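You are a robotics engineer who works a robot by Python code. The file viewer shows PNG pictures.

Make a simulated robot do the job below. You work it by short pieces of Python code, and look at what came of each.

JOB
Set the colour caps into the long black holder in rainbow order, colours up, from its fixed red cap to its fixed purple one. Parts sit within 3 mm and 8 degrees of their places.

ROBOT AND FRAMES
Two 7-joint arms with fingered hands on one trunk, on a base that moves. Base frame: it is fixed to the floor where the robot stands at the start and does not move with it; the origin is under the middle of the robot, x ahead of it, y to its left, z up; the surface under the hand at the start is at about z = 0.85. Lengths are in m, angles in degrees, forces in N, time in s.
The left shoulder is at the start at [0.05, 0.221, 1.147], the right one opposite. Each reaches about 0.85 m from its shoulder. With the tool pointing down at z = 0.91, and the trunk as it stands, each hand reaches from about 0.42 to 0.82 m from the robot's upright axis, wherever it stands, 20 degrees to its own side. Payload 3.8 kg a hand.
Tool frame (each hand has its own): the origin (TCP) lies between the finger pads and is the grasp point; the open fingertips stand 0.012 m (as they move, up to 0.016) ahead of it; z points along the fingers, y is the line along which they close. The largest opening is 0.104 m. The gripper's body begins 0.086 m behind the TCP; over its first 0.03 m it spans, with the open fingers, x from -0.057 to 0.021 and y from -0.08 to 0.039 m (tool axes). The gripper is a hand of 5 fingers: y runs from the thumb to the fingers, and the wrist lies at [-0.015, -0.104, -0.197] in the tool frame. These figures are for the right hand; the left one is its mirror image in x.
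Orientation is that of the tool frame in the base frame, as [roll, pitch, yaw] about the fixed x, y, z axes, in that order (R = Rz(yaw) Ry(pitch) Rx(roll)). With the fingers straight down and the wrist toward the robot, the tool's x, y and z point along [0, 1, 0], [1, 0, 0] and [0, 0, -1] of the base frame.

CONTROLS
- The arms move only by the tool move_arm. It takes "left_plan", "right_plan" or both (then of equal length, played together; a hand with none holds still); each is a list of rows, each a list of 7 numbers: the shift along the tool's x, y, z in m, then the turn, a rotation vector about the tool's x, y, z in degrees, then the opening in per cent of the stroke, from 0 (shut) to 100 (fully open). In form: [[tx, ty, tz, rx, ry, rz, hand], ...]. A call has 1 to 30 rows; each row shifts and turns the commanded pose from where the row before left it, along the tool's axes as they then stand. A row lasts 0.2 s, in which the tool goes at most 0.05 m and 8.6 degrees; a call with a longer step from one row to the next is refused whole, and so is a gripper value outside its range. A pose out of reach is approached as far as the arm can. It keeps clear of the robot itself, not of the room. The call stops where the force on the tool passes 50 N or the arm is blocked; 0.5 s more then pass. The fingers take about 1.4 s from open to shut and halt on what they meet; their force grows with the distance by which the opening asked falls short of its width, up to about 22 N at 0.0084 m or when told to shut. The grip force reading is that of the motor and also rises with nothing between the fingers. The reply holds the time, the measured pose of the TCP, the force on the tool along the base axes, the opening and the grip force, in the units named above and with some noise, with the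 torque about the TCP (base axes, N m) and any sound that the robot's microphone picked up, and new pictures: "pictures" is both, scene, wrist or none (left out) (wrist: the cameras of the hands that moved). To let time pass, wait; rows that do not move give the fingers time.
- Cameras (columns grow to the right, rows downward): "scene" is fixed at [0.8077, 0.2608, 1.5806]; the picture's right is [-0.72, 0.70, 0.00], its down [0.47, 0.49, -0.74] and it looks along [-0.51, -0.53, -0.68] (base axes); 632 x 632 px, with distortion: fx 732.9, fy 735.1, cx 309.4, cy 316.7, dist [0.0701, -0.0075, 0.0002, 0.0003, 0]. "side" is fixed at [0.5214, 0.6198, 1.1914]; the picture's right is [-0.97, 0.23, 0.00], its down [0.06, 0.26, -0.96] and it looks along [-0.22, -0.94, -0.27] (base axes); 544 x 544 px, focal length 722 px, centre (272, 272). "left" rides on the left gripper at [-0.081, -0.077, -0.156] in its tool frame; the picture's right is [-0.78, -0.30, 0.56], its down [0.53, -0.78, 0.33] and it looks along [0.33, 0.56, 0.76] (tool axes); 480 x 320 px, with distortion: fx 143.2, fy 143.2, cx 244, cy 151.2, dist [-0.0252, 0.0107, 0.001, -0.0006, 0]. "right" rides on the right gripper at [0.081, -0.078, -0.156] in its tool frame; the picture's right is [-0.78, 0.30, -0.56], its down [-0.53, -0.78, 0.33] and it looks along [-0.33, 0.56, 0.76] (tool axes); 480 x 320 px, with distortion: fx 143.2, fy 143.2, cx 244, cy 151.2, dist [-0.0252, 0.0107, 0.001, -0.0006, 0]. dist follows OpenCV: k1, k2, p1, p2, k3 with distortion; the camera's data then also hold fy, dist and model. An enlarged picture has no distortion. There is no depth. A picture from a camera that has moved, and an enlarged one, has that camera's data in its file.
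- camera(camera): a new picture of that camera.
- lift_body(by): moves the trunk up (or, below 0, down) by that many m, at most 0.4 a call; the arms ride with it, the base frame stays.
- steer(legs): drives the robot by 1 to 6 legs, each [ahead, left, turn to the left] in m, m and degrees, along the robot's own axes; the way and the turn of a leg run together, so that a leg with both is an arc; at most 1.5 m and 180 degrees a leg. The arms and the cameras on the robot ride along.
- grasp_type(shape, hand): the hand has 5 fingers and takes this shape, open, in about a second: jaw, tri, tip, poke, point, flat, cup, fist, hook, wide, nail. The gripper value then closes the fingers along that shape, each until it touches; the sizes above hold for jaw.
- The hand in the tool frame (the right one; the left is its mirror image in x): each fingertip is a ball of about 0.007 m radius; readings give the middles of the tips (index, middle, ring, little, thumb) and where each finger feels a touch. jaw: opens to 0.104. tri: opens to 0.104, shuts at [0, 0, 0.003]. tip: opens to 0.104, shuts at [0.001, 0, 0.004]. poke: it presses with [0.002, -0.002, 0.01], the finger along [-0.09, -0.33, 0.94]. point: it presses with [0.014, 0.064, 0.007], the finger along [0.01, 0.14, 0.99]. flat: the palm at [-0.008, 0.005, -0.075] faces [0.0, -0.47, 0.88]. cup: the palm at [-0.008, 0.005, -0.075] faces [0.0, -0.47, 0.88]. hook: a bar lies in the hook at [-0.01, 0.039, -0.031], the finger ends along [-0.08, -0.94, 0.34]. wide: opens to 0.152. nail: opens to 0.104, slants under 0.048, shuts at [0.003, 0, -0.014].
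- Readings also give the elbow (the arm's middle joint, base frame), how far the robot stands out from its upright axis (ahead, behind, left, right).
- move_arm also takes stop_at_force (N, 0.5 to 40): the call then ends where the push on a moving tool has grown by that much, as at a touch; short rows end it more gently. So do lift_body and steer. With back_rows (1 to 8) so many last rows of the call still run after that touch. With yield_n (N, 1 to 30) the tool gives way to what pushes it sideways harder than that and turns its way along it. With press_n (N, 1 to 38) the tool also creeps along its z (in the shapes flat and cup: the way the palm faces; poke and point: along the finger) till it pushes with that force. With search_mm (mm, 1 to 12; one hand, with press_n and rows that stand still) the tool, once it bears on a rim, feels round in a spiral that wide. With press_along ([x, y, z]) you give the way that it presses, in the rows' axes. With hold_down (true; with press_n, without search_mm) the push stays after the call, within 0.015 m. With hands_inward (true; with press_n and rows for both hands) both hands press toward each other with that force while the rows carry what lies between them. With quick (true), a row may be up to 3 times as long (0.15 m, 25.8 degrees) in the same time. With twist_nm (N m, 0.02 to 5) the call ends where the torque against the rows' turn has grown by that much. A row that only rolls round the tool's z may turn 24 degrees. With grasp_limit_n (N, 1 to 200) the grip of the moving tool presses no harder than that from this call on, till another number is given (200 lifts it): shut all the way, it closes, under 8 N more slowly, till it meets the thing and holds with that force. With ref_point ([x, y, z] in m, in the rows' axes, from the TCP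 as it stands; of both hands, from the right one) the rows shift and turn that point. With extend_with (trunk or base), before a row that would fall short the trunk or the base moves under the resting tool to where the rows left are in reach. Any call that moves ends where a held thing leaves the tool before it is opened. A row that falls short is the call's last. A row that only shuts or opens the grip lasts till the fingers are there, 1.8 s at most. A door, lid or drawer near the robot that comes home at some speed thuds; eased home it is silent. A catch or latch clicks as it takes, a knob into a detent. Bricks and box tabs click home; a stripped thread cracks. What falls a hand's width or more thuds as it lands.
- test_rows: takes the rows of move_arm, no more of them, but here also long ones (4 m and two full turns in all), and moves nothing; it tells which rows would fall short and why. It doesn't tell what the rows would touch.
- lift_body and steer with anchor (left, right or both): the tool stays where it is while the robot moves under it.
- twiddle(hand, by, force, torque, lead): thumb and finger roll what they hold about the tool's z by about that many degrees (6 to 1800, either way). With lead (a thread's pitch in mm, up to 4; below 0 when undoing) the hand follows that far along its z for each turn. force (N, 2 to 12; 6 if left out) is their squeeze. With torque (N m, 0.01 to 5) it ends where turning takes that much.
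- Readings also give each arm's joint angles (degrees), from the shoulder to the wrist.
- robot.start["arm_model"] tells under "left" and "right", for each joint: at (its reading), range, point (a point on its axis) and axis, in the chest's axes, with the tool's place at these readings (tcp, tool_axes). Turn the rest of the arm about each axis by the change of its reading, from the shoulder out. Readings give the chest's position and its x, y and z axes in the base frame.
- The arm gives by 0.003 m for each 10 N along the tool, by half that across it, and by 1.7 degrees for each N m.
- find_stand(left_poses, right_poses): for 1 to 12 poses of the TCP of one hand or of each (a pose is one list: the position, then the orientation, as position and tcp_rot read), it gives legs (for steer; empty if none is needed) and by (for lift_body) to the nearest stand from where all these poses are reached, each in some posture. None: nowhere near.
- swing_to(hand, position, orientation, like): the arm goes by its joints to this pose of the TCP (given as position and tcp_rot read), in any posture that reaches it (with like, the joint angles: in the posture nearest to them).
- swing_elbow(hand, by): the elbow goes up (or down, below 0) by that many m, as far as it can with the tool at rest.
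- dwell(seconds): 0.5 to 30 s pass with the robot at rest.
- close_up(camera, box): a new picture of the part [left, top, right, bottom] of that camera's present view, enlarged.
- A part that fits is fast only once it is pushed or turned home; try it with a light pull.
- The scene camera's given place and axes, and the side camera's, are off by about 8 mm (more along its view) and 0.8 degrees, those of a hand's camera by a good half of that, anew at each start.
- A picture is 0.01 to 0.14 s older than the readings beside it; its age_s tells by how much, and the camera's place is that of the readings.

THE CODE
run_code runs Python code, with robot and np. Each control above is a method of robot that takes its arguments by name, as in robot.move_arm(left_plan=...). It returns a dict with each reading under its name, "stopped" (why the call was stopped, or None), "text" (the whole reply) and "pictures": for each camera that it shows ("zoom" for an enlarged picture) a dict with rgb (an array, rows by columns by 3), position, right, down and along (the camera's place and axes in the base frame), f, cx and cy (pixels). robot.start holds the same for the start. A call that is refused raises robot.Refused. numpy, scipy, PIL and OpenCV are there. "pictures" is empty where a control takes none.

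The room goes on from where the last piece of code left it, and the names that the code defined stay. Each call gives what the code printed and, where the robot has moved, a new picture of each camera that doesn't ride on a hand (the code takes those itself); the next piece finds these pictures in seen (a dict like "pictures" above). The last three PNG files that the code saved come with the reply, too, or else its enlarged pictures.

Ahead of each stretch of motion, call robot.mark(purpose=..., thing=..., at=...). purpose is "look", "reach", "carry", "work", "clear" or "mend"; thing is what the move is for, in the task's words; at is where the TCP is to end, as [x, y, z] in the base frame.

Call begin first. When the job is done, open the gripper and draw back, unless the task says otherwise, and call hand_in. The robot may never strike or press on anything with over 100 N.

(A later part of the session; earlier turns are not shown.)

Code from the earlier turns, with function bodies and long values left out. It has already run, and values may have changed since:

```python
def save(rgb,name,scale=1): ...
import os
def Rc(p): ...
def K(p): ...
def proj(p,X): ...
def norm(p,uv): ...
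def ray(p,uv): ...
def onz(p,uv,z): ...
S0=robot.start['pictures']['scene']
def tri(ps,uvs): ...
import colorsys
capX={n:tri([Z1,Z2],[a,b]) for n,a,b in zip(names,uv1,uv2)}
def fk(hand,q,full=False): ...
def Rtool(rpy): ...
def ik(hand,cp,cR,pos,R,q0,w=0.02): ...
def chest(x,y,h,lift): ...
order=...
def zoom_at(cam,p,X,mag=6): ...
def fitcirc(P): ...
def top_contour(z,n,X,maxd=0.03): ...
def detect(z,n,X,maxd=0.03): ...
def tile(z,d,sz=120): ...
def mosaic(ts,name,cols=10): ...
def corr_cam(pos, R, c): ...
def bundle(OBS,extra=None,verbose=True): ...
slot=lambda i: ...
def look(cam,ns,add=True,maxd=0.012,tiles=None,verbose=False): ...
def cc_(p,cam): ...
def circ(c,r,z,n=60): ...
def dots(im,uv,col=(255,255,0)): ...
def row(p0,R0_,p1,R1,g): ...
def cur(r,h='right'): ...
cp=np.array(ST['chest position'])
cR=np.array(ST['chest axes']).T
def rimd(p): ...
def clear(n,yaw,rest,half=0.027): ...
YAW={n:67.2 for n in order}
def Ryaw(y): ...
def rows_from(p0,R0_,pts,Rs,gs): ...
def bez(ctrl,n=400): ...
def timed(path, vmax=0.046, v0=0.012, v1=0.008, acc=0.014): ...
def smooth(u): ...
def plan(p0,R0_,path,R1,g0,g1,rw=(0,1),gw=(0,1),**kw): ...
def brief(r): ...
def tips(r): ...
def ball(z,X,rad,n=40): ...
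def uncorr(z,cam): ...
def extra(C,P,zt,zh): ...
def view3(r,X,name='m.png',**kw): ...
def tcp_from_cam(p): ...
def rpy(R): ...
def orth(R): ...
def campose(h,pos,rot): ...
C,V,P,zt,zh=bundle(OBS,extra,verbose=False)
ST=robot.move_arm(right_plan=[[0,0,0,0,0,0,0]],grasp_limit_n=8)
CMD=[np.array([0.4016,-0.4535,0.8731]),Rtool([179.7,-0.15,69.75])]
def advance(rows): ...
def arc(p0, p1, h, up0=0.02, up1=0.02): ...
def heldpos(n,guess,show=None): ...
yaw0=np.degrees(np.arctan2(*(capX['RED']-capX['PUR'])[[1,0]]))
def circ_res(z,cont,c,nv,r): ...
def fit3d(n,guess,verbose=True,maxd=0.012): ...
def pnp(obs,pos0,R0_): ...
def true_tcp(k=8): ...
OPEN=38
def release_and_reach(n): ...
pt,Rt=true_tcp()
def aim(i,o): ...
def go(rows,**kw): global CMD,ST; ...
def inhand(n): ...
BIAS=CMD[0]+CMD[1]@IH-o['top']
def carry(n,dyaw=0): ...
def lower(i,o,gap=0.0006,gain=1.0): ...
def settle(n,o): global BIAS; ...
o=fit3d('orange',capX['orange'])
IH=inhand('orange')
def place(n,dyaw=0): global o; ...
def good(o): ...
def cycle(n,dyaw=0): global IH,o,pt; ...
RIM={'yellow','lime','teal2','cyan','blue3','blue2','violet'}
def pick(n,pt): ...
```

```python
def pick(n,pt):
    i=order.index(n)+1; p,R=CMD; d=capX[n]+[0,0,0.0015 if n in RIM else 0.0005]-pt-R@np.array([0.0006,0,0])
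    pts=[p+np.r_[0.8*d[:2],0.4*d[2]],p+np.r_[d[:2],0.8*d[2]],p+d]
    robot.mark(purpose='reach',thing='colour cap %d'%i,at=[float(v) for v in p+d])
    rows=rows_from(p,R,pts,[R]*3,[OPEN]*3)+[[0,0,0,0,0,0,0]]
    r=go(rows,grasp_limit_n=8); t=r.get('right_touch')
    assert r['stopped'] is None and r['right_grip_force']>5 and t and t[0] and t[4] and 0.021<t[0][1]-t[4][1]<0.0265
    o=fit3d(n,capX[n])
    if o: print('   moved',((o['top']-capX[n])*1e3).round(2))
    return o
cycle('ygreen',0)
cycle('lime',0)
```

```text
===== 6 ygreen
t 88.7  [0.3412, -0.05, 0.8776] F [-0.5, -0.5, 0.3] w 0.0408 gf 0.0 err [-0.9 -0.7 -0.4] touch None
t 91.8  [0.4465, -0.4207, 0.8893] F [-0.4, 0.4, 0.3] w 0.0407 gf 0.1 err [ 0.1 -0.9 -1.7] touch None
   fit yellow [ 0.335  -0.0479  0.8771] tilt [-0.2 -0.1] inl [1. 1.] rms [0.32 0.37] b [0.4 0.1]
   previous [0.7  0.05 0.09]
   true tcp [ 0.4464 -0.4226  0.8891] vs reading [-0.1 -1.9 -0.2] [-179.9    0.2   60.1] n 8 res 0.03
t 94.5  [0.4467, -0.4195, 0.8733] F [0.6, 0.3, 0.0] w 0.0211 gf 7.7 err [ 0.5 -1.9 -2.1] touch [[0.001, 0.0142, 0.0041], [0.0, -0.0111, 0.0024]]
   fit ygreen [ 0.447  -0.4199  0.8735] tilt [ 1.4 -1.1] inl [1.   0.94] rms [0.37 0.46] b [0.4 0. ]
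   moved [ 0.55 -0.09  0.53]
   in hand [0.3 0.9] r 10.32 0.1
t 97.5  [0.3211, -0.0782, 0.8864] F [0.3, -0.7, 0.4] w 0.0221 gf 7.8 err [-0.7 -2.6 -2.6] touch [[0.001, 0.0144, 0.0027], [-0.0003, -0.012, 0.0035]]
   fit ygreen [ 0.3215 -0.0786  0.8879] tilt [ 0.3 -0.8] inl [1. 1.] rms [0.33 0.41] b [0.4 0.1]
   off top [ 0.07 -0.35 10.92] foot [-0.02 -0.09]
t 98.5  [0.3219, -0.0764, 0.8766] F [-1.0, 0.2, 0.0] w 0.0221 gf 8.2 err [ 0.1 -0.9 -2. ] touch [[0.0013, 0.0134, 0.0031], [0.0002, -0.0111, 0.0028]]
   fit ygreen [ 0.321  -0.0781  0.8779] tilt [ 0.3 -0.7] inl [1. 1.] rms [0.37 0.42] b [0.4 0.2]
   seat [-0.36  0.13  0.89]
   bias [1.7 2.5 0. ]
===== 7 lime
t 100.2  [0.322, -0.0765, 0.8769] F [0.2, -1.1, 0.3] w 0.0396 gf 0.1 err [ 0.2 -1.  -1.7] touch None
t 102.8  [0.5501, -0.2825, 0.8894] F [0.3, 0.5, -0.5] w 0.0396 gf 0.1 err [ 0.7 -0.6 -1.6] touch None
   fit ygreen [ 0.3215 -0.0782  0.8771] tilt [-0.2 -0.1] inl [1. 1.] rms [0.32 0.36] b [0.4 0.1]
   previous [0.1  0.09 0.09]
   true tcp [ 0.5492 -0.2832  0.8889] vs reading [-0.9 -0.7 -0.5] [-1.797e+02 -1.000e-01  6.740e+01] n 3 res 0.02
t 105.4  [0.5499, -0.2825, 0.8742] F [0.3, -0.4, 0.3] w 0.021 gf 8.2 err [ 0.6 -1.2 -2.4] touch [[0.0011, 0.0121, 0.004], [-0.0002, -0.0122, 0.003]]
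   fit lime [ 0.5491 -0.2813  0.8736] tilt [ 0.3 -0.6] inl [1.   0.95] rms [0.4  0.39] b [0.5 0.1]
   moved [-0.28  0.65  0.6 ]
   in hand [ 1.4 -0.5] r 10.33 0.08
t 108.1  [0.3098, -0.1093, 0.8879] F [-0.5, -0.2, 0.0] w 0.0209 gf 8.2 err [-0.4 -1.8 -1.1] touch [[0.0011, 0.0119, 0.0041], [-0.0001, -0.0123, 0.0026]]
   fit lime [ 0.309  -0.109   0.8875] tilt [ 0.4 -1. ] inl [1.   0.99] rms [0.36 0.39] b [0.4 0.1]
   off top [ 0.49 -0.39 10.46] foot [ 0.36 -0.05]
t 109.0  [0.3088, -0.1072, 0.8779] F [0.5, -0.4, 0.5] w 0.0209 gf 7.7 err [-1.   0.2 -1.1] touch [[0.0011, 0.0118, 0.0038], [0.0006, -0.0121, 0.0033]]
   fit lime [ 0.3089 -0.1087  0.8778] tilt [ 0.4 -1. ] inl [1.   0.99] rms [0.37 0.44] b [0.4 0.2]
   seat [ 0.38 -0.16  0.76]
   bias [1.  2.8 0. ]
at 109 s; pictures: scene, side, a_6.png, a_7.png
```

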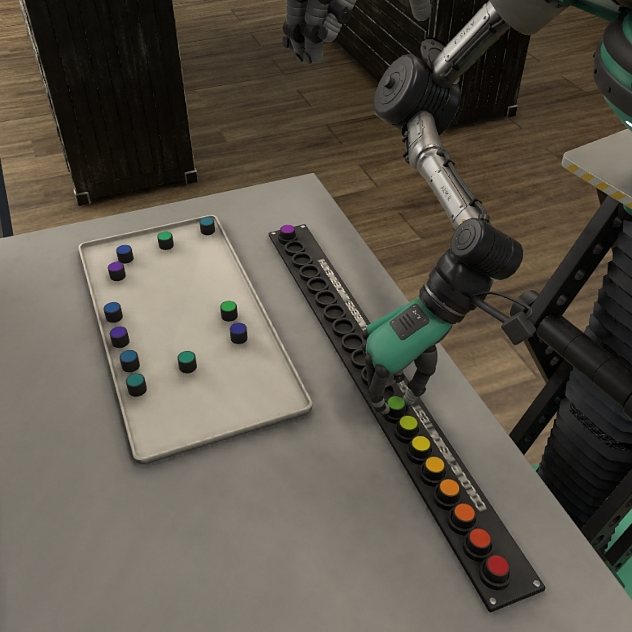

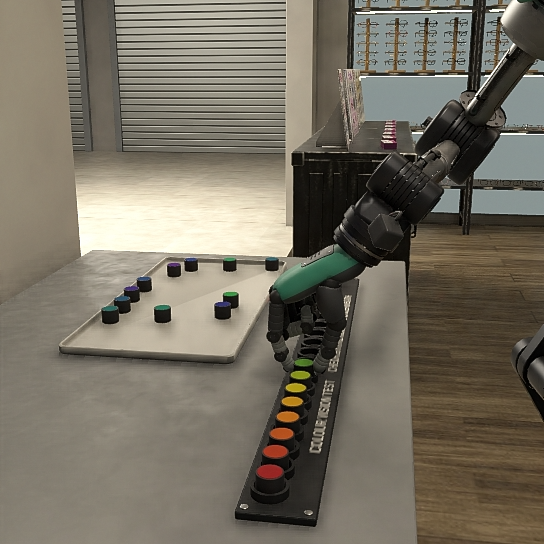

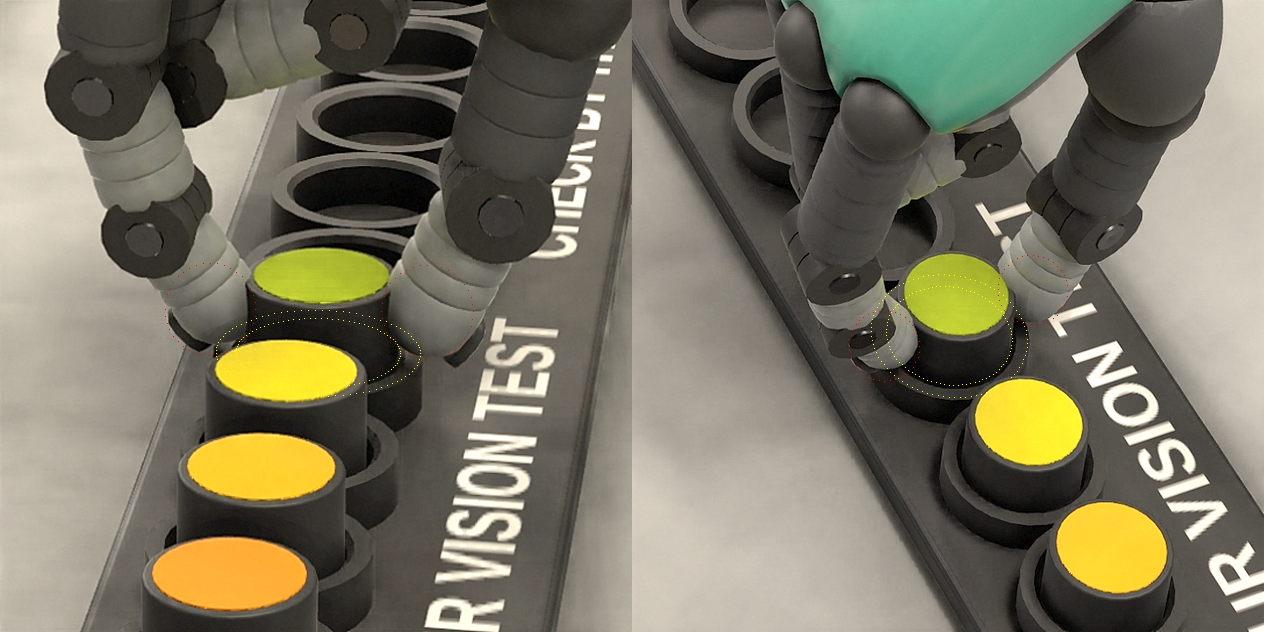

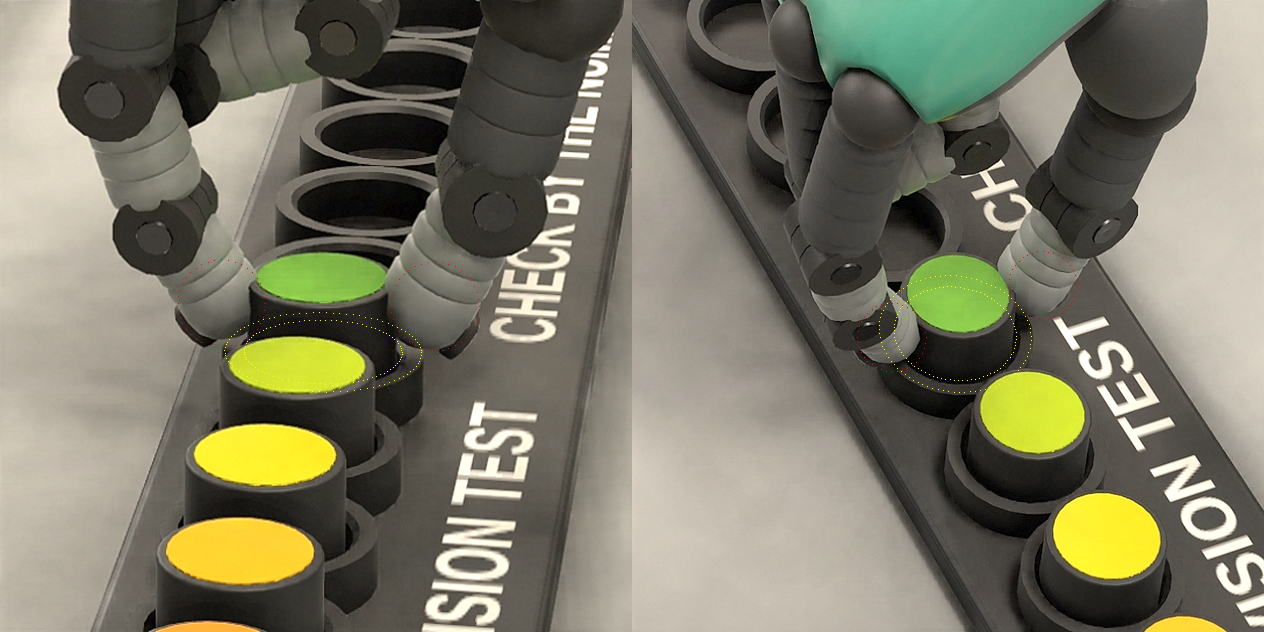

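```python
def carry(n,dyaw=0):
    i=order.index(n)+1; R1=Ryaw(yaw0+dyaw); tgt=slot(i)+[0,0,0.013]+BIAS-R1@IH
    rows=plan(*CMD,arc(CMD[0],tgt,0.93,0.02,0.012),R1,0,0,rw=(0.1,0.9))
    t=robot.test_rows(right_plan=rows)['text']
    assert 'every row' in t,t
    robot.mark(purpose='carry',thing='colour cap %d'%i,at=[float(v) for v in tgt])
    go(rows); assert ST['stopped'] is None
    o=fit3d(n,slot(i)+[0,0,0.012]); print('   off top',((o['top']-slot(i))*1e3).round(2),'foot',((o['bot']-slot(i))*1e3).round(2)[:2])
    assert good(o)
    return o
for n in ('green','green2','teal1'): cycle(n,0)
```

```text
===== 8 green
t 110.7  [0.3086, -0.1074, 0.878] F [0.5, -0.5, 0.2] w 0.039 gf 0.1 err [-1.2  0.  -1. ] touch None
t 113.5  [0.339, -0.3989, 0.8896] F [0.5, -0.4, 0.8] w 0.0385 gf 0.0 err [-0.1  0.5 -1.4] touch None
   fit lime [ 0.3083 -0.1087  0.8771] tilt [-0.3 -0.1] inl [1. 1.] rms [0.31 0.34] b [0.3 0.1]
   previous [-0.18 -0.1   0.14]
   true tcp [ 0.3393 -0.4019  0.8895] vs reading [ 0.3 -3.  -0.1] [-1.798e+02 -1.000e-01  6.730e+01] n 7 res 0.03
t 116.0  [0.3384, -0.3983, 0.8742] F [0.0, 0.5, -0.3] w 0.0182 gf 7.2 err [-0.3 -0.8 -0.8] touch [[0.0001, 0.0092, 0.0042], [0.0013, -0.0135, 0.0031]]
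   fit green [ 0.3369 -0.3978  0.8735] tilt [ 0.3 -0.6] inl [1. 1.] rms [0.36 0.37] b [0.3 0.1]
   moved [-2.21  1.65  0.44]
   in hand [ 1.3 -2.7] r 10.39 0.08
t 118.5  [0.2989, -0.1404, 0.8906] F [0.2, 0.7, -0.1] w 0.0183 gf 7.7 err [ 0.3 -2.   0.6] touch [[0.0001, 0.0084, 0.004], [0.0015, -0.014, 0.0031]]
   fit green [ 0.296  -0.1395  0.8897] tilt [ 0.4 -0.1] inl [1. 1.] rms [0.38 0.41] b [0.5 0.2]
   off top [ 0.34 -0.56 12.65] foot [ 0.22 -0.52]
t 119.4  [0.2987, -0.1396, 0.8777] F [0.1, -0.7, 0.6] w 0.0184 gf 8.0 err [ 0.3 -1.6 -0.2] touch [[-0.0007, 0.0081, 0.004], [0.0009, -0.0142, 0.0032]]
   fit green [ 0.2955 -0.1389  0.8788] tilt [ 0.3 -0.3] inl [1. 1.] rms [0.37 0.4 ] b [0.4 0.1]
   seat [-0.12 -0.01  1.75]
   bias [0.9 3.2 0. ]
===== 9 green2
t 120.9  [0.2988, -0.1396, 0.8774] F [0.7, 0.5, 0.0] w 0.0386 gf 0.1 err [ 0.4 -1.6 -0.5] touch None
t 124.4  [0.3048, -0.6022, 0.8889] F [0.5, -0.1, -0.3] w 0.0386 gf 0.2 err [ 1.1 -0.9 -2.1] touch None
   fit green [ 0.2952 -0.1388  0.8771] tilt [-0.3 -0.2] inl [1. 1.] rms [0.35 0.35] b [0.3 0. ]
   previous [-0.44  0.12  0.13]
   true tcp [ 0.305  -0.6036  0.8885] vs reading [ 0.2 -1.4 -0.4] [-179.8   -0.2   67.3] n 7 res 0.03
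t 126.7  [0.3044, -0.6018, 0.875] F [-0.2, -0.3, 0.6] w 0.0186 gf 7.8 err [ 2.3 -2.1 -1. ] touch [[0.0015, 0.0089, 0.0038], [0.0012, -0.0143, 0.0028]]
   fit green2 [ 0.3015 -0.5997  0.8738] tilt [-0.8 -0.6] inl [1.   0.99] rms [0.4  0.39] b [0.3 0.2]
   moved [-2.21  1.68  0.75]
   in hand [ 1.7 -2.9] r 10.39 0.09
t 130.0  [0.2853, -0.1696, 0.8885] F [0.1, 0.4, 0.6] w 0.0186 gf 8.4 err [-0.3 -0.9 -1.5] touch [[0.0012, 0.0089, 0.0042], [0.0016, -0.0141, 0.0033]]
   fit green2 [ 0.283 -0.169  0.888] tilt [-0.7 -0.7] inl [0.98 0.98] rms [0.35 0.44] b [0.4 0.2]
   off top [ 0.22  0.24 10.97] foot [0.46 0.47]
t 131.0  [0.286, -0.1703, 0.8788] F [-0.5, 0.1, 0.3] w 0.0159 gf 8.3 err [ 0.7 -1.2 -0.7] touch [[0.0011, 0.0098, 0.0048], [0.0023, -0.0137, 0.0031]]
   fit green2 [ 0.2839 -0.169   0.8779] tilt [ 1.3 -0.6] inl [1.   0.98] rms [0.39 0.4 ] b [0.6 0.4]
   seat [1.12 0.25 0.86]
   bias [-0.6  2.6  0. ]
===== 10 teal1
t 132.6  [0.286, -0.1703, 0.8789] F [-0.4, 0.3, 0.2] w 0.039 gf 0.0 err [ 0.7 -1.2 -0.6] touch None
t 135.0  [0.4447, -0.3621, 0.8911] F [-0.3, 0.1, 0.3] w 0.039 gf 0.0 err [ 0.6 -1.9  0.1] touch None
   fit green2 [ 0.2835 -0.169   0.8771] tilt [-0.2 -0.1] inl [1. 1.] rms [0.35 0.35] b [0.3 0.1]
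   previous [0.77 0.29 0.14]
   true tcp [ 0.4441 -0.3627  0.8894] vs reading [-0.6 -0.6 -1.7] [-1.797e+02 -1.000e-01  6.730e+01] n 3 res 0.02
t 137.6  [0.4442, -0.3591, 0.8725] F [0.3, -0.2, 0.4] w 0.0171 gf 8.2 err [ 0.4 -0.8 -2.6] touch [[0.0008, 0.0101, 0.0045], [0.0001, -0.0133, 0.0033]]
   fit teal1 [ 0.4427 -0.3596  0.8732] tilt [-0.6 -0.5] inl [1.   0.97] rms [0.42 0.43] b [0.3 0.3]
   moved [-1.41  0.66  0.14]
   in hand [ 0.6 -1.2] r 10.39 0.09
t 140.1  [0.2701, -0.1991, 0.8893] F [-0.3, -0.5, -0.6] w 0.0186 gf 7.8 err [-0.  -1.1 -0.7] touch [[0.0011, 0.0111, 0.0044], [0.0005, -0.0124, 0.0026]]
   fit teal1 [ 0.2687 -0.1999  0.8889] tilt [ 1.1 -1.4] inl [1. 1.] rms [0.36 0.43] b [0.5 0.2]
   off top [-1.16 -0.28 11.86] foot [-1.51  0.17]
t 141.1  [0.2715, -0.1998, 0.8787] F [0.5, -1.0, 0.5] w 0.0186 gf 7.8 err [ 0.2 -1.7  0.1] touch [[0.0011, 0.0109, 0.0039], [0.001, -0.0118, 0.0033]]
   fit teal1 [ 0.2707 -0.2002  0.8786] tilt [ 0.9 -1.7] inl [1.   0.98] rms [0.39 0.44] b [0.4 0.2]
   seat [ 0.77 -0.62  1.57]
   bias [-0.2  3.2  0. ]
at 141 s; pictures: scene, side, a_8.png, a_9.png, a_10.png
```

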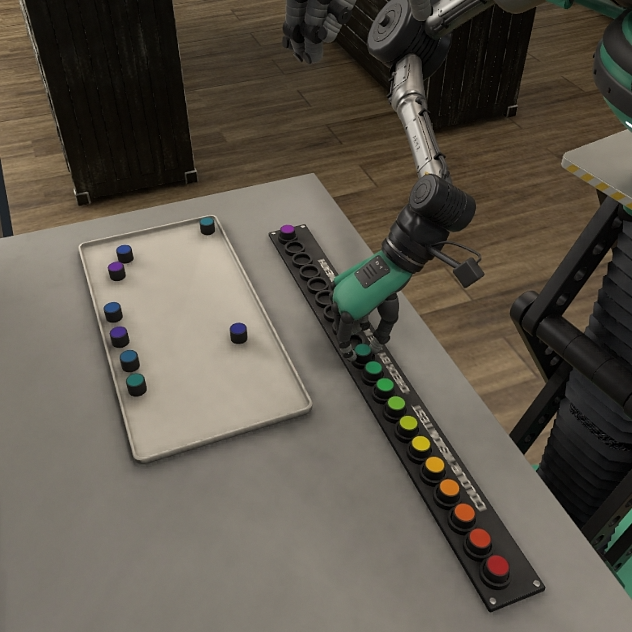

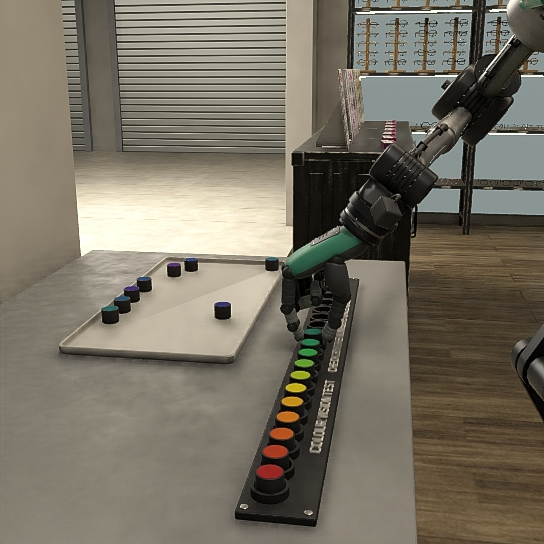

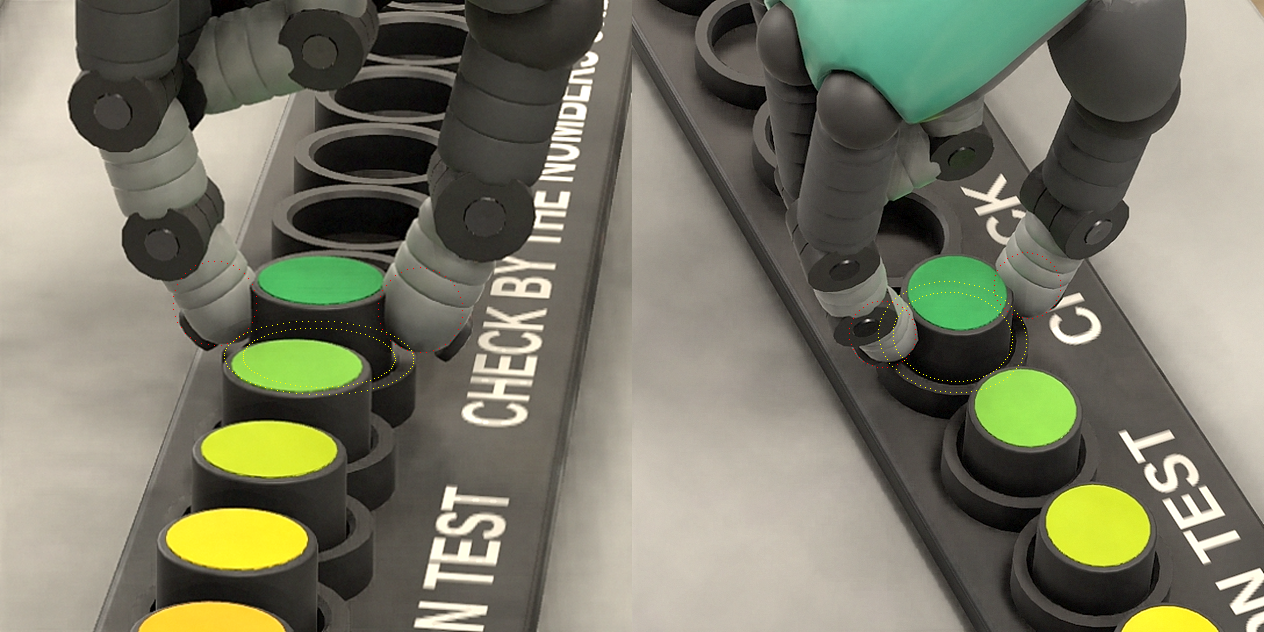

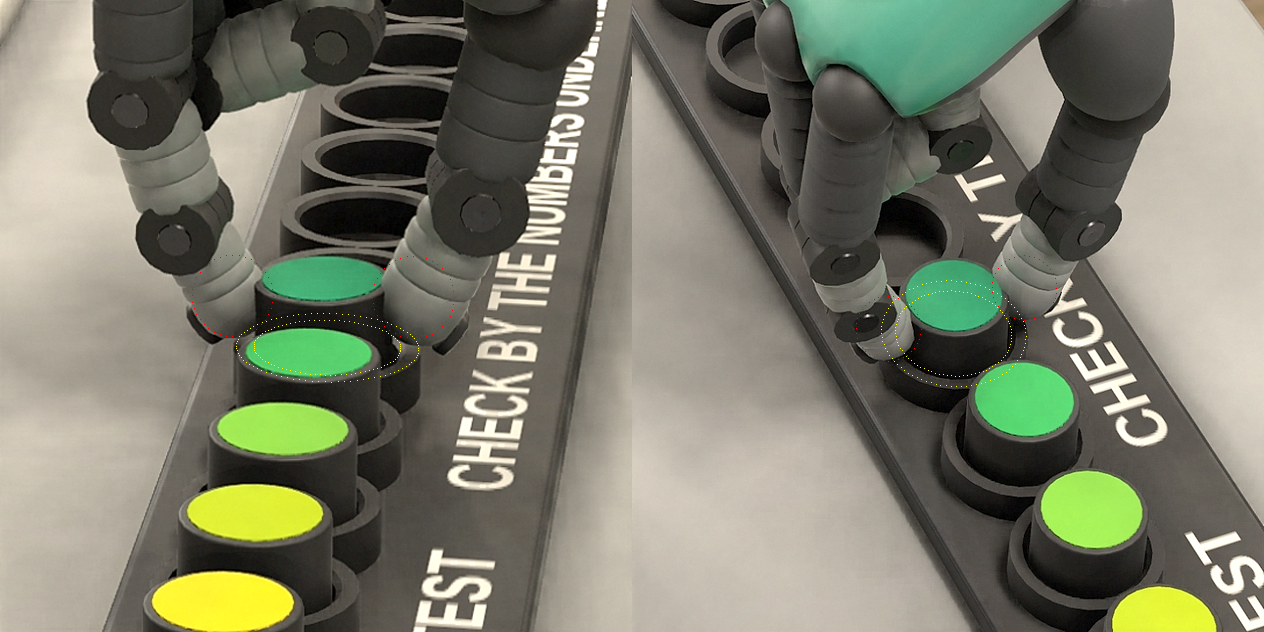

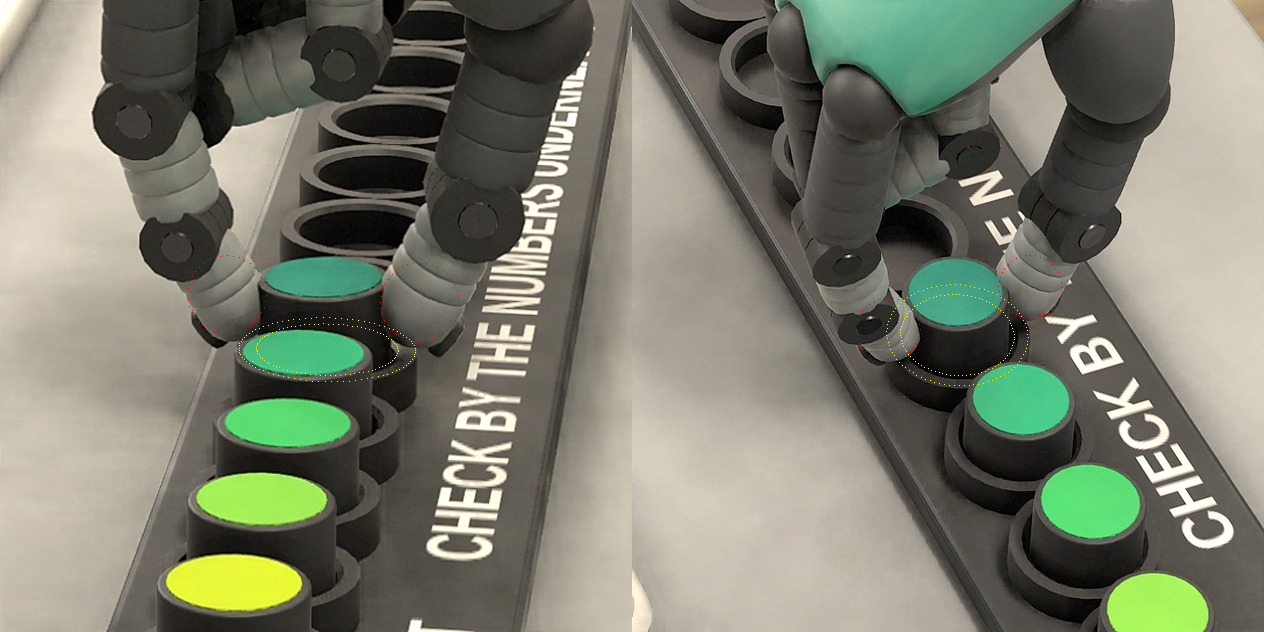

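```python
def settle(n,o):
    global BIAS
    i=order.index(n)+1; gain=0.75
    if np.linalg.norm(aim(i,o))>0.002:
        p,R=CMD; d=np.r_[aim(i,o),slot(i)[2]+0.009-o['top'][2]]
        robot.mark(purpose='carry',thing='colour cap %d'%i,at=[float(v) for v in p+d])
        go(rows_from(p,R,[p+d],[R],[0])); gain=0.6
        o=fit3d(n,slot(i)+[0,0,0.009]); print('   off top',((o['top']-slot(i))*1e3).round(2),'foot',((o['bot']-slot(i))*1e3).round(2)[:2])
    lower(i,o,0.0,gain)
    o=fit3d(n,slot(i)+[0,0,.001]); e=(o['top']-slot(i))*1e3; print('   seat',e.round(2))
    ok=e[2]<2.5 and np.linalg.norm(e[:2])<2 and np.abs(o['tilt']).max()<4
    if ok:
        capX[n]=np.r_[o['top'][:2],zh]; b=CMD[0]+CMD[1]@IH-o['top']; b[2]=0; BIAS=0.4*BIAS+0.6*b; print('   bias',(BIAS*1e3).round(1))
    return ok,o
BIAS=np.array([0.0002,0.003,0])
for n in ('teal2','cyan','blue3'): cycle(n,0)
```

```text
===== 11 teal2
t 142.8  [0.2713, -0.1996, 0.8787] F [-0.3, -0.3, -1.3] w 0.0373 gf 0.1 err [-0.  -1.5  0.1] touch None
t 145.5  [0.517, -0.3745, 0.8891] F [0.1, -0.7, 0.7] w 0.0373 gf 0.1 err [ 1.  -0.8 -1.9] touch None
   fit teal1 [ 0.2702 -0.1999  0.8771] tilt [-0.3 -0.2] inl [1. 1.] rms [0.33 0.37] b [0.4 0.1]
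   previous [ 0.35 -0.33  0.13]
   true tcp [ 0.5163 -0.3748  0.8894] vs reading [-0.7 -0.3  0.3] [-179.8   -0.    67.2] n 1 res 0.0
t 148.1  [0.5169, -0.3742, 0.8738] F [0.2, 0.3, -0.2] w 0.024 gf 7.7 err [ 1.4 -1.1 -2.3] touch [[0.0001, 0.0188, 0.0034], [0.0004, -0.006, 0.0026]]
   fit teal2 [ 0.5218 -0.3756  0.8731] tilt [-0.3 -0.3] inl [1. 1.] rms [0.42 0.42] b [0.4 0.3]
   moved [ 5.77 -1.94  0.04]
   in hand [1.8 5.8] r 10.23 0.32
t 150.7  [0.2513, -0.228, 0.8897] F [-0.8, 0.8, -0.2] w 0.0247 gf 7.6 err [ 0.2 -1.7 -0.3] touch [[0.0, 0.0168, 0.0031], [0.0017, -0.0061, 0.0024]]
   fit teal2 [ 0.2561 -0.2295  0.8903] tilt [ 1.2 -0.9] inl [1. 1.] rms [0.4  0.48] b [0.4 0.2]
   off top [-0.88  0.39 13.27] foot [-1.27  0.71]
t 152.2 STOP stopped in row 3 (right hand): the force on the tool changed [0.2518, -0.2291, 0.8767] F [0.1, 1.0, 1.7] w 0.0247 gf 8.1 err [-0.2 -2.3  0. ] touch [[0.0004, 0.0172, 0.002], [0.0009, -0.0061, 0.0019]]
   fit teal2 [ 0.2577 -0.2303  0.8773] tilt [ 0.3 -0.6] inl [1. 1.] rms [0.37 0.41] b [0.5 0.2]
   seat [ 0.69 -0.4   0.29]
   bias [0.3 3.  0. ]
===== 12 cyan
t 153.7  [0.2519, -0.2291, 0.8762] F [1.0, -0.4, -0.3] w 0.0408 gf 0.0 err [-0.1 -2.3 -0.5] touch None
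t 156.7  [0.2316, -0.5873, 0.8904] F [-0.6, 0.3, 0.3] w 0.0408 gf 0.0 err [ 0.9 -1.7 -0.6] touch None
   fit teal2 [ 0.2574 -0.2302  0.8772] tilt [-0.5 -0.3] inl [1. 1.] rms [0.35 0.37] b [0.4 0.1]
   previous [ 0.43 -0.31  0.16]
   true tcp [ 0.233  -0.5881  0.8895] vs reading [ 1.4 -0.8 -0.9] [-179.8   -0.4   67.1] n 6 res 0.51
t 159.1  [0.2291, -0.5854, 0.8738] F [-0.3, -0.9, 0.5] w 0.0216 gf 8.0 err [ 1.  -1.8 -2.2] touch [[0.0, 0.0108, 0.0042], [0.0002, -0.0132, 0.0033]]
   fit cyan [ 0.2285 -0.586   0.8734] tilt [-0.4 -0.4] inl [1. 1.] rms [0.34 0.36] b [0.4 0.3]
   moved [-2.18 -0.47  0.37]
   in hand [ 0.6 -2.1] r 10.28 0.07
t 162.0  [0.246, -0.2593, 0.8891] F [0.2, -0.3, -0.5] w 0.0218 gf 8.1 err [-0.2 -0.6 -0.9] touch [[-0.0003, 0.0107, 0.0047], [0.0, -0.0121, 0.0023]]
   fit cyan [ 0.2453 -0.261   0.8888] tilt [-0.5 -0.5] inl [0.95 0.96] rms [0.43 0.4 ] b [0.4 0.1]
   off top [ 1.16 -0.74 11.82] foot [ 1.32 -0.58]
t 163.0  [0.2451, -0.26, 0.8772] F [0.2, -0.8, -0.3] w 0.0218 gf 8.0 err [-0.1 -1.8 -1. ] touch [[0.0005, 0.0117, 0.0037], [0.0003, -0.012, 0.0021]]
   fit cyan [ 0.2446 -0.2605  0.8776] tilt [-0.2 -0.2] inl [0.97 0.97] rms [0.44 0.41] b [0.5 0.5]
   seat [ 0.51 -0.23  0.63]
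   bias [-0.6  3.4  0. ]
===== 13 blue3
t 164.5  [0.2448, -0.2603, 0.877] F [0.0, -0.1, -0.3] w 0.0411 gf 0.1 err [-0.4 -2.1 -1.2] touch None
t 167.1  [0.4988, -0.416, 0.8877] F [-0.1, 0.2, -0.6] w 0.0415 gf 0.0 err [ 0.9 -0.1 -3.3] touch None
   fit cyan [ 0.2444 -0.2606  0.8772] tilt [-0.3 -0.3] inl [1. 1.] rms [0.41 0.37] b [0.4 0.1]
   previous [ 0.29 -0.37  0.15]
   true tcp [ 0.5002 -0.4183  0.8893] vs reading [ 1.4 -2.3  1.6] [-179.9   -0.2   67. ] n 3 res 0.05
t 170.2  [0.4968, -0.4149, 0.8747] F [-0.5, -0.2, 0.3] w 0.0217 gf 8.3 err [ 1.5 -0.9 -1.5] touch [[0.0005, 0.012, 0.0031], [0.001, -0.0117, 0.0035]]
   fit blue3 [ 0.4956 -0.415   0.8734] tilt [ 0.4 -0.2] inl [0.99 0.95] rms [0.45 0.51] b [0.5 0.5]
   moved [-2.24  0.93  0.34]
   in hand [ 1.1 -0.7] r 10.26 0.13
t 172.8  [0.232, -0.2904, 0.8894] F [-0.1, 0.7, -0.4] w 0.0217 gf 7.9 err [ 1.1 -1.9 -0.6] touch [[-0.0002, 0.0124, 0.0025], [0.0012, -0.012, 0.0026]]
   fit blue3 [ 0.2312 -0.2913  0.8881] tilt [-0.6  0.1] inl [0.98 0.97] rms [0.45 0.47] b [0.4 0.2]
   off top [-1.000e-02 -6.700e-01  1.106e+01] foot [ 0.19 -0.72]
t 173.8  [0.2313, -0.2897, 0.878] F [-0.6, 0.2, 0.2] w 0.0217 gf 7.9 err [ 0.5 -1.7 -0.9] touch [[0.0006, 0.0114, 0.0029], [0.0011, -0.0119, 0.0031]]
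   fit blue3 [ 0.2307 -0.2903  0.8777] tilt [-0.8 -0. ] inl [1.   0.99] rms [0.44 0.46] b [0.6 0.4]
   seat [-0.55  0.33  0.68]
   bias [-0.3  3.5  0. ]
at 174 s; pictures: scene, side, a_11.png, a_12.png, a_13.png
```

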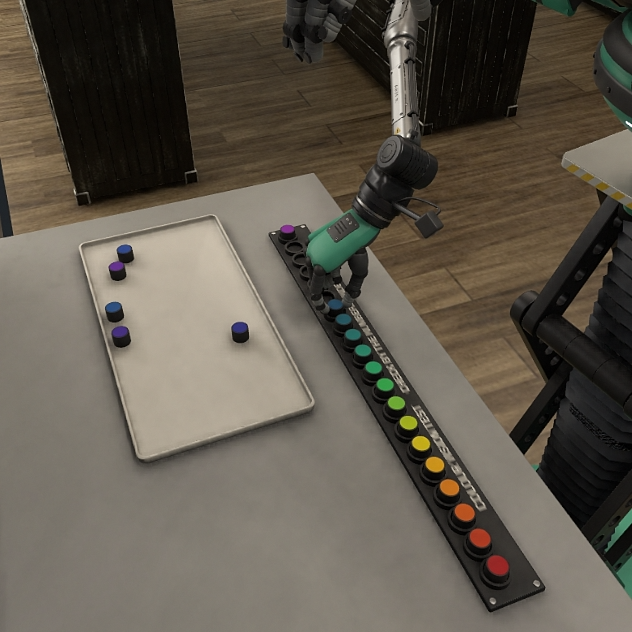

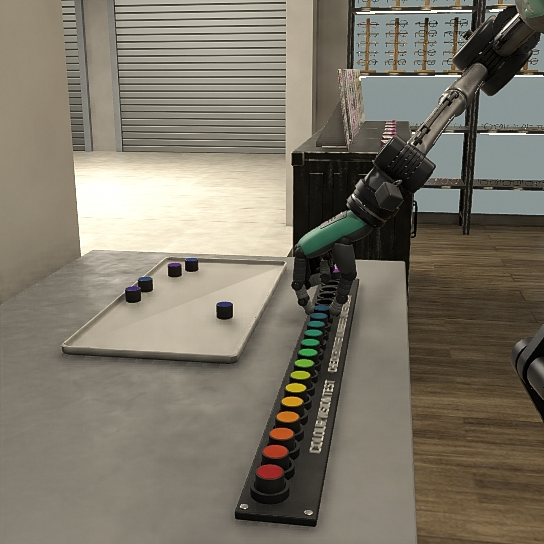

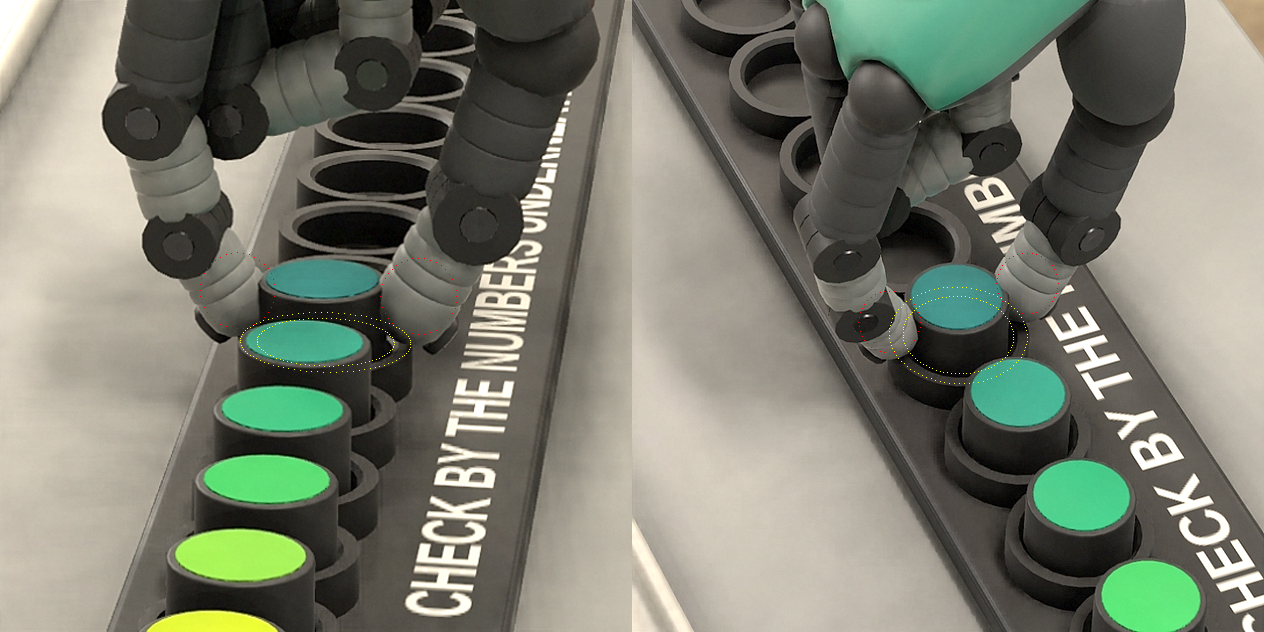

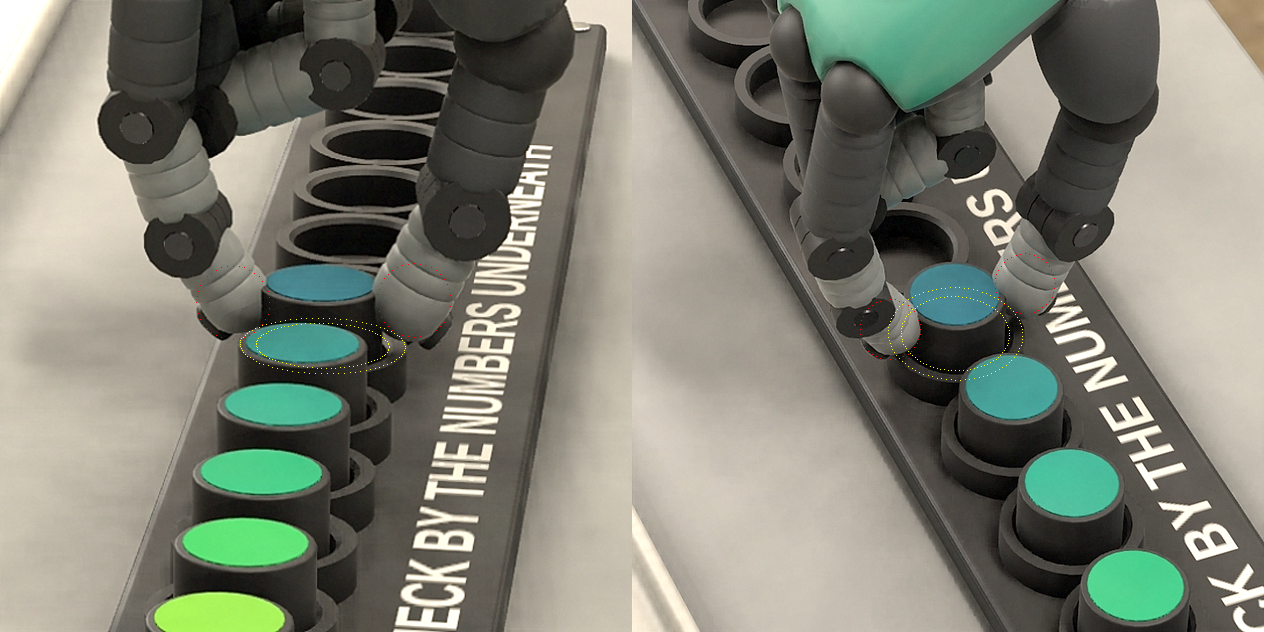

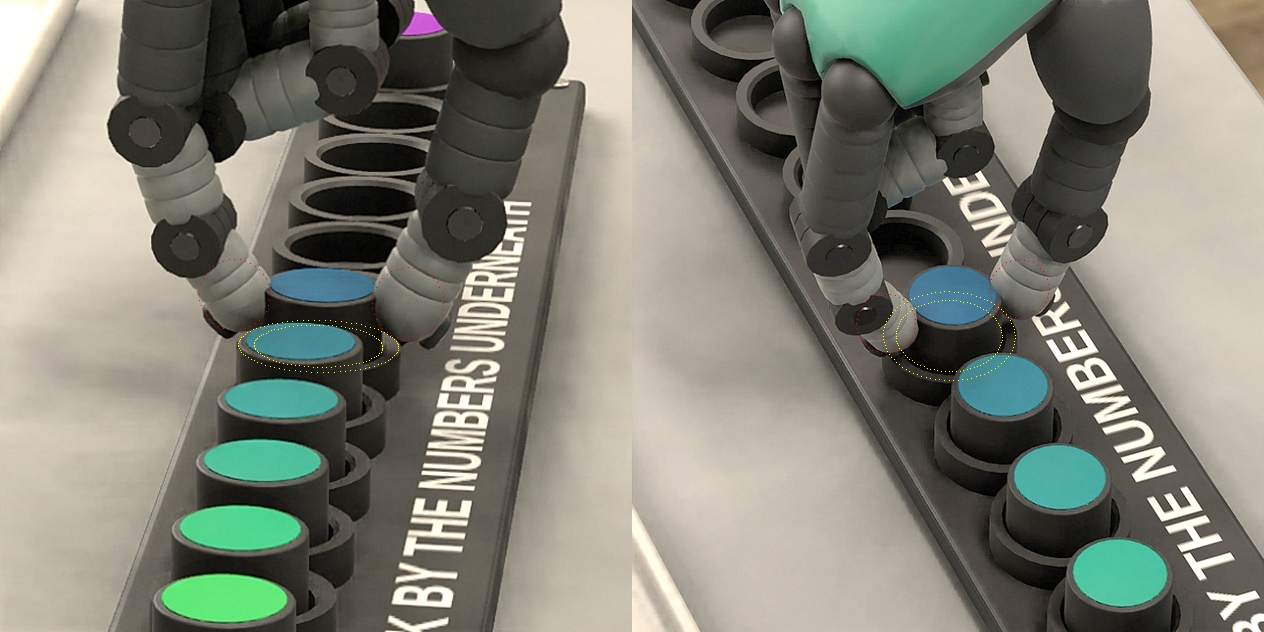

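```python
def remeasure(n):
    z=cc_(zoom_at('scene',cc_(S0,'scene'),capX[n]),'scene'); d=detect(z,n,capX[n],0.012)
    if d is None or d['rms']>0.0002: print('   remeasure',n,'failed'); return
    print('   remeasure',n,((d['xy']-capX[n][:2])*1e3).round(2),'hue',round(colorsys.rgb_to_hsv(*(d['col']/255))[0]*360,1)); capX[n][:2]=d['xy']
for n in order[13:]: remeasure(n)
YAW.update(blue2=22,violet=22,blue=60)
for n in order[13:]:
    i=order.index(n); print(n,np.round(clear(n,YAW[n],order[i+1:]),3),round(rimd(capX[n][:2]),3),robot.test_rows(right_plan=[row(*CMD,CMD[0]+[0,0,.04],CMD[1],0),row(CMD[0]+[0,0,.04],CMD[1],capX[n],Ryaw(YAW[n]),0)])['text'].split('\n')[0])
save(np.zeros((8,8,3)),'x.png')
```

```text
remeasure blue2 [-1.68  0.73] hue 214.6
   remeasure blue [-0.89  0.21] hue 224.1
   remeasure indigo [-2.81  0.06] hue 240.2
   remeasure violet [-2.08  1.05] hue 256.4
   remeasure purple [-1.13  0.41] hue 273.5
blue2 [0.021 0.002] 0.024 every row is in reach
blue [0.022 0.034] 0.054 every row is in reach
indigo [0.05  0.016] 0.047 every row is in reach
violet [0.05  0.001] 0.023 every row is in reach
purple [0.05  0.015] 0.046 every row is in reach
at 174 s; pictures: scene, side, x.png
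```

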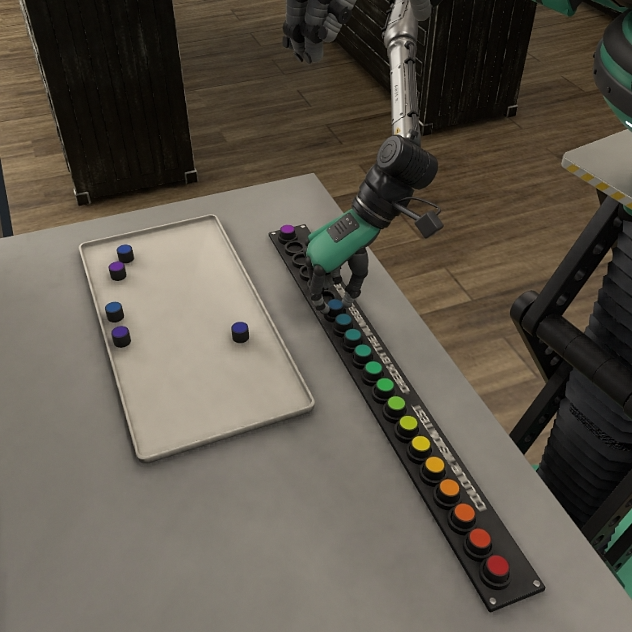

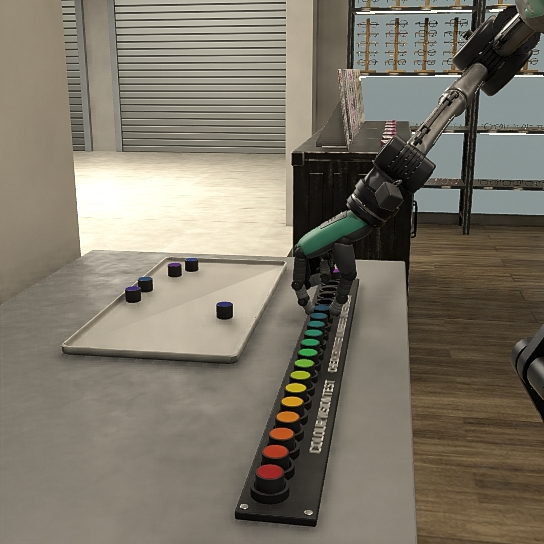

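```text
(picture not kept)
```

```python
YAW.update(blue2=9,violet=9)
okk=True
for n in ('blue2','violet'):
    t=robot.test_rows(right_plan=[row(*CMD,CMD[0]+[0,0,.04],CMD[1],0),row(CMD[0]+[0,0,.04],CMD[1],capX[n]+[0.01,0,0],Ryaw(YAW[n]),0)])['text'].split('\n')[0]
    q,e,m,el=ik('right',cp,cR,capX[n],Ryaw(YAW[n]),np.array([20,30,0,100,20,-70,20.]))
    print(n,t,np.round(clear(n,YAW[n],order[order.index(n)+1:]),3),q.round(),e); okk&='every row' in t
assert okk
RIM-={'blue2','violet'}
for n in ('blue2','blue'): cycle(n,0)
```

```text
blue2 every row is in reach [0.014 0.008] [ 45.  19. -24.  42.  -6. -70.  77.] 1.1576620412784002e-05
violet every row is in reach [0.05  0.007] [ 46.  14. -24.  41. -11. -73.  80.] 1.747525773485144e-05
===== 14 blue2
t 175.3  [0.2311, -0.2899, 0.8782] F [-0.1, 0.3, 0.7] w 0.0409 gf 0.0 err [ 0.3 -1.9 -0.7] touch None
Traceback (most recent call last):
  File "code41", line 9, in <module>
    for n in ('blue2','blue'): cycle(n,0)
                               ~~~~~^^^^^
  File "code35", line 5, in cycle
    release_and_reach(n); assert ST['stopped'] is None
    ~~~~~~~~~~~~~~~~~^^^
  File "code29", line 40, in release_and_reach
    go(rows)
    ~~^^^^^^
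  File "code32", line 3, in go
    ST=robot.move_arm(right_plan=rows,**kw); CMD=advance(rows)
Refused: row 4 steps farther than a row can; nothing moved
at 175 s; pictures: scene, side
```

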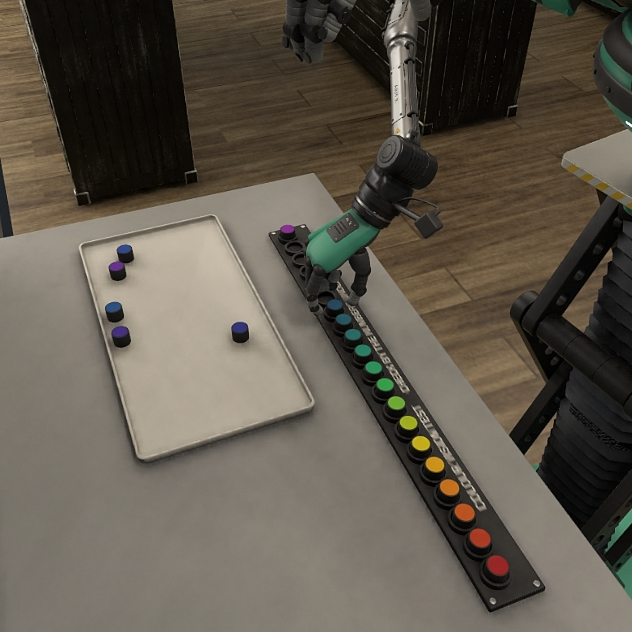

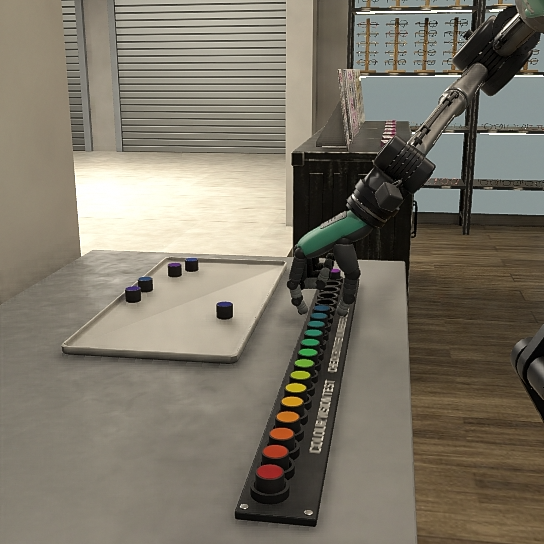

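```python
_plan=plan
def plan(*a,**kw):
    for vm in np.arange(0.046,0.015,-0.002):
        rows=_plan(*a,vmax=vm,**kw)
        if max(np.linalg.norm(r[3:6]) for r in rows)<8.4: return rows
    raise ValueError
def release_and_reach(n):
    i=order.index(n)+1; p,R=CMD
    tgt=capX[n]+[0,0,0.018]
    rows=plan(*CMD,arc(CMD[0],tgt,0.925,0.014,0.004),Ryaw(YAW[n]),OPEN,OPEN,rw=(0.04,0.97))
    t=robot.test_rows(right_plan=rows)['text']
    assert 'every row' in t,t
    if ST['right_grip_force']>2:
        robot.mark(purpose='clear',thing='colour cap %d'%(i-1),at=[float(v) for v in p])
        go([[0,0,0,0,0,0,OPEN]])
    robot.mark(purpose='reach',thing='colour cap %d'%i,at=[float(v) for v in tgt])
    go(rows)
for n in ('blue2','blue'): cycle(n,0)
```

```text
===== 14 blue2
t 178.5  [0.4594, -0.5144, 0.8901] F [-0.6, -0.6, -0.5] w 0.041 gf 0.0 err [ 1.9 -0.8 -0.9] touch None
   fit blue3 [ 0.2309 -0.2907  0.8772] tilt [-0.5 -0.4] inl [1. 1.] rms [0.39 0.4 ] b [0.3 0.1]
   previous [-0.31 -0.13  0.19]
   true tcp [ 0.4579 -0.5146  0.8907] vs reading [-1.5 -0.2  0.6] [-179.9    0.4    9.2] n 1 res 0.0
t 181.4  [0.4583, -0.5136, 0.8731] F [0.0, -0.5, -0.5] w 0.0222 gf 7.9 err [ 1.7 -0.8 -0.8] touch [[0.001, 0.0127, 0.0034], [0.0006, -0.0111, 0.0034]]
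   not seen in scene
   in hand [-6.4  1. ] r 5.33 1.78
t 184.8  [0.2202, -0.3117, 0.8893] F [-0.3, -0.2, 0.1] w 0.0219 gf 7.4 err [ 0.6 -0.5 -0.7] touch [[0.0014, 0.0134, 0.0029], [0.0001, -0.0105, 0.0023]]
   fit blue2 [ 0.2209 -0.3135  0.8906] tilt [ 0.1 -0.6] inl [1. 1.] rms [0.36 0.4 ] b [0.6 0.3]
   off top [ 2.55  7.4  13.55] foot [2.52 7.61]
Traceback (most recent call last):
  File "code42", line 18, in <module>
    for n in ('blue2','blue'): cycle(n,0)
                               ~~~~~^^^^^
  File "code35", line 13, in cycle
    place(n,dyaw)
    ~~~~~^^^^^^^^
  File "code34", line 14, in place
    o=carry(n,dyaw); assert np.abs(o['tilt']).max()<3.5 and np.linalg.norm(aim(i,o))<0.006 and 0.0095<o['top'][2]-zh<0.0155
                            ^^^^^^^^^^^^^^^^^^^^^^^^^^^^^^^^^^^^^^^^^^^^^^^^^^^^^^^^^^^^^^^^^^^^^^^^^^^^^^^^^^^^^^^^^^^^^^^
AssertionError
at 185 s; pictures: scene, side, 769_zoom.png, 772_zoom.png, 773_zoom.png
```

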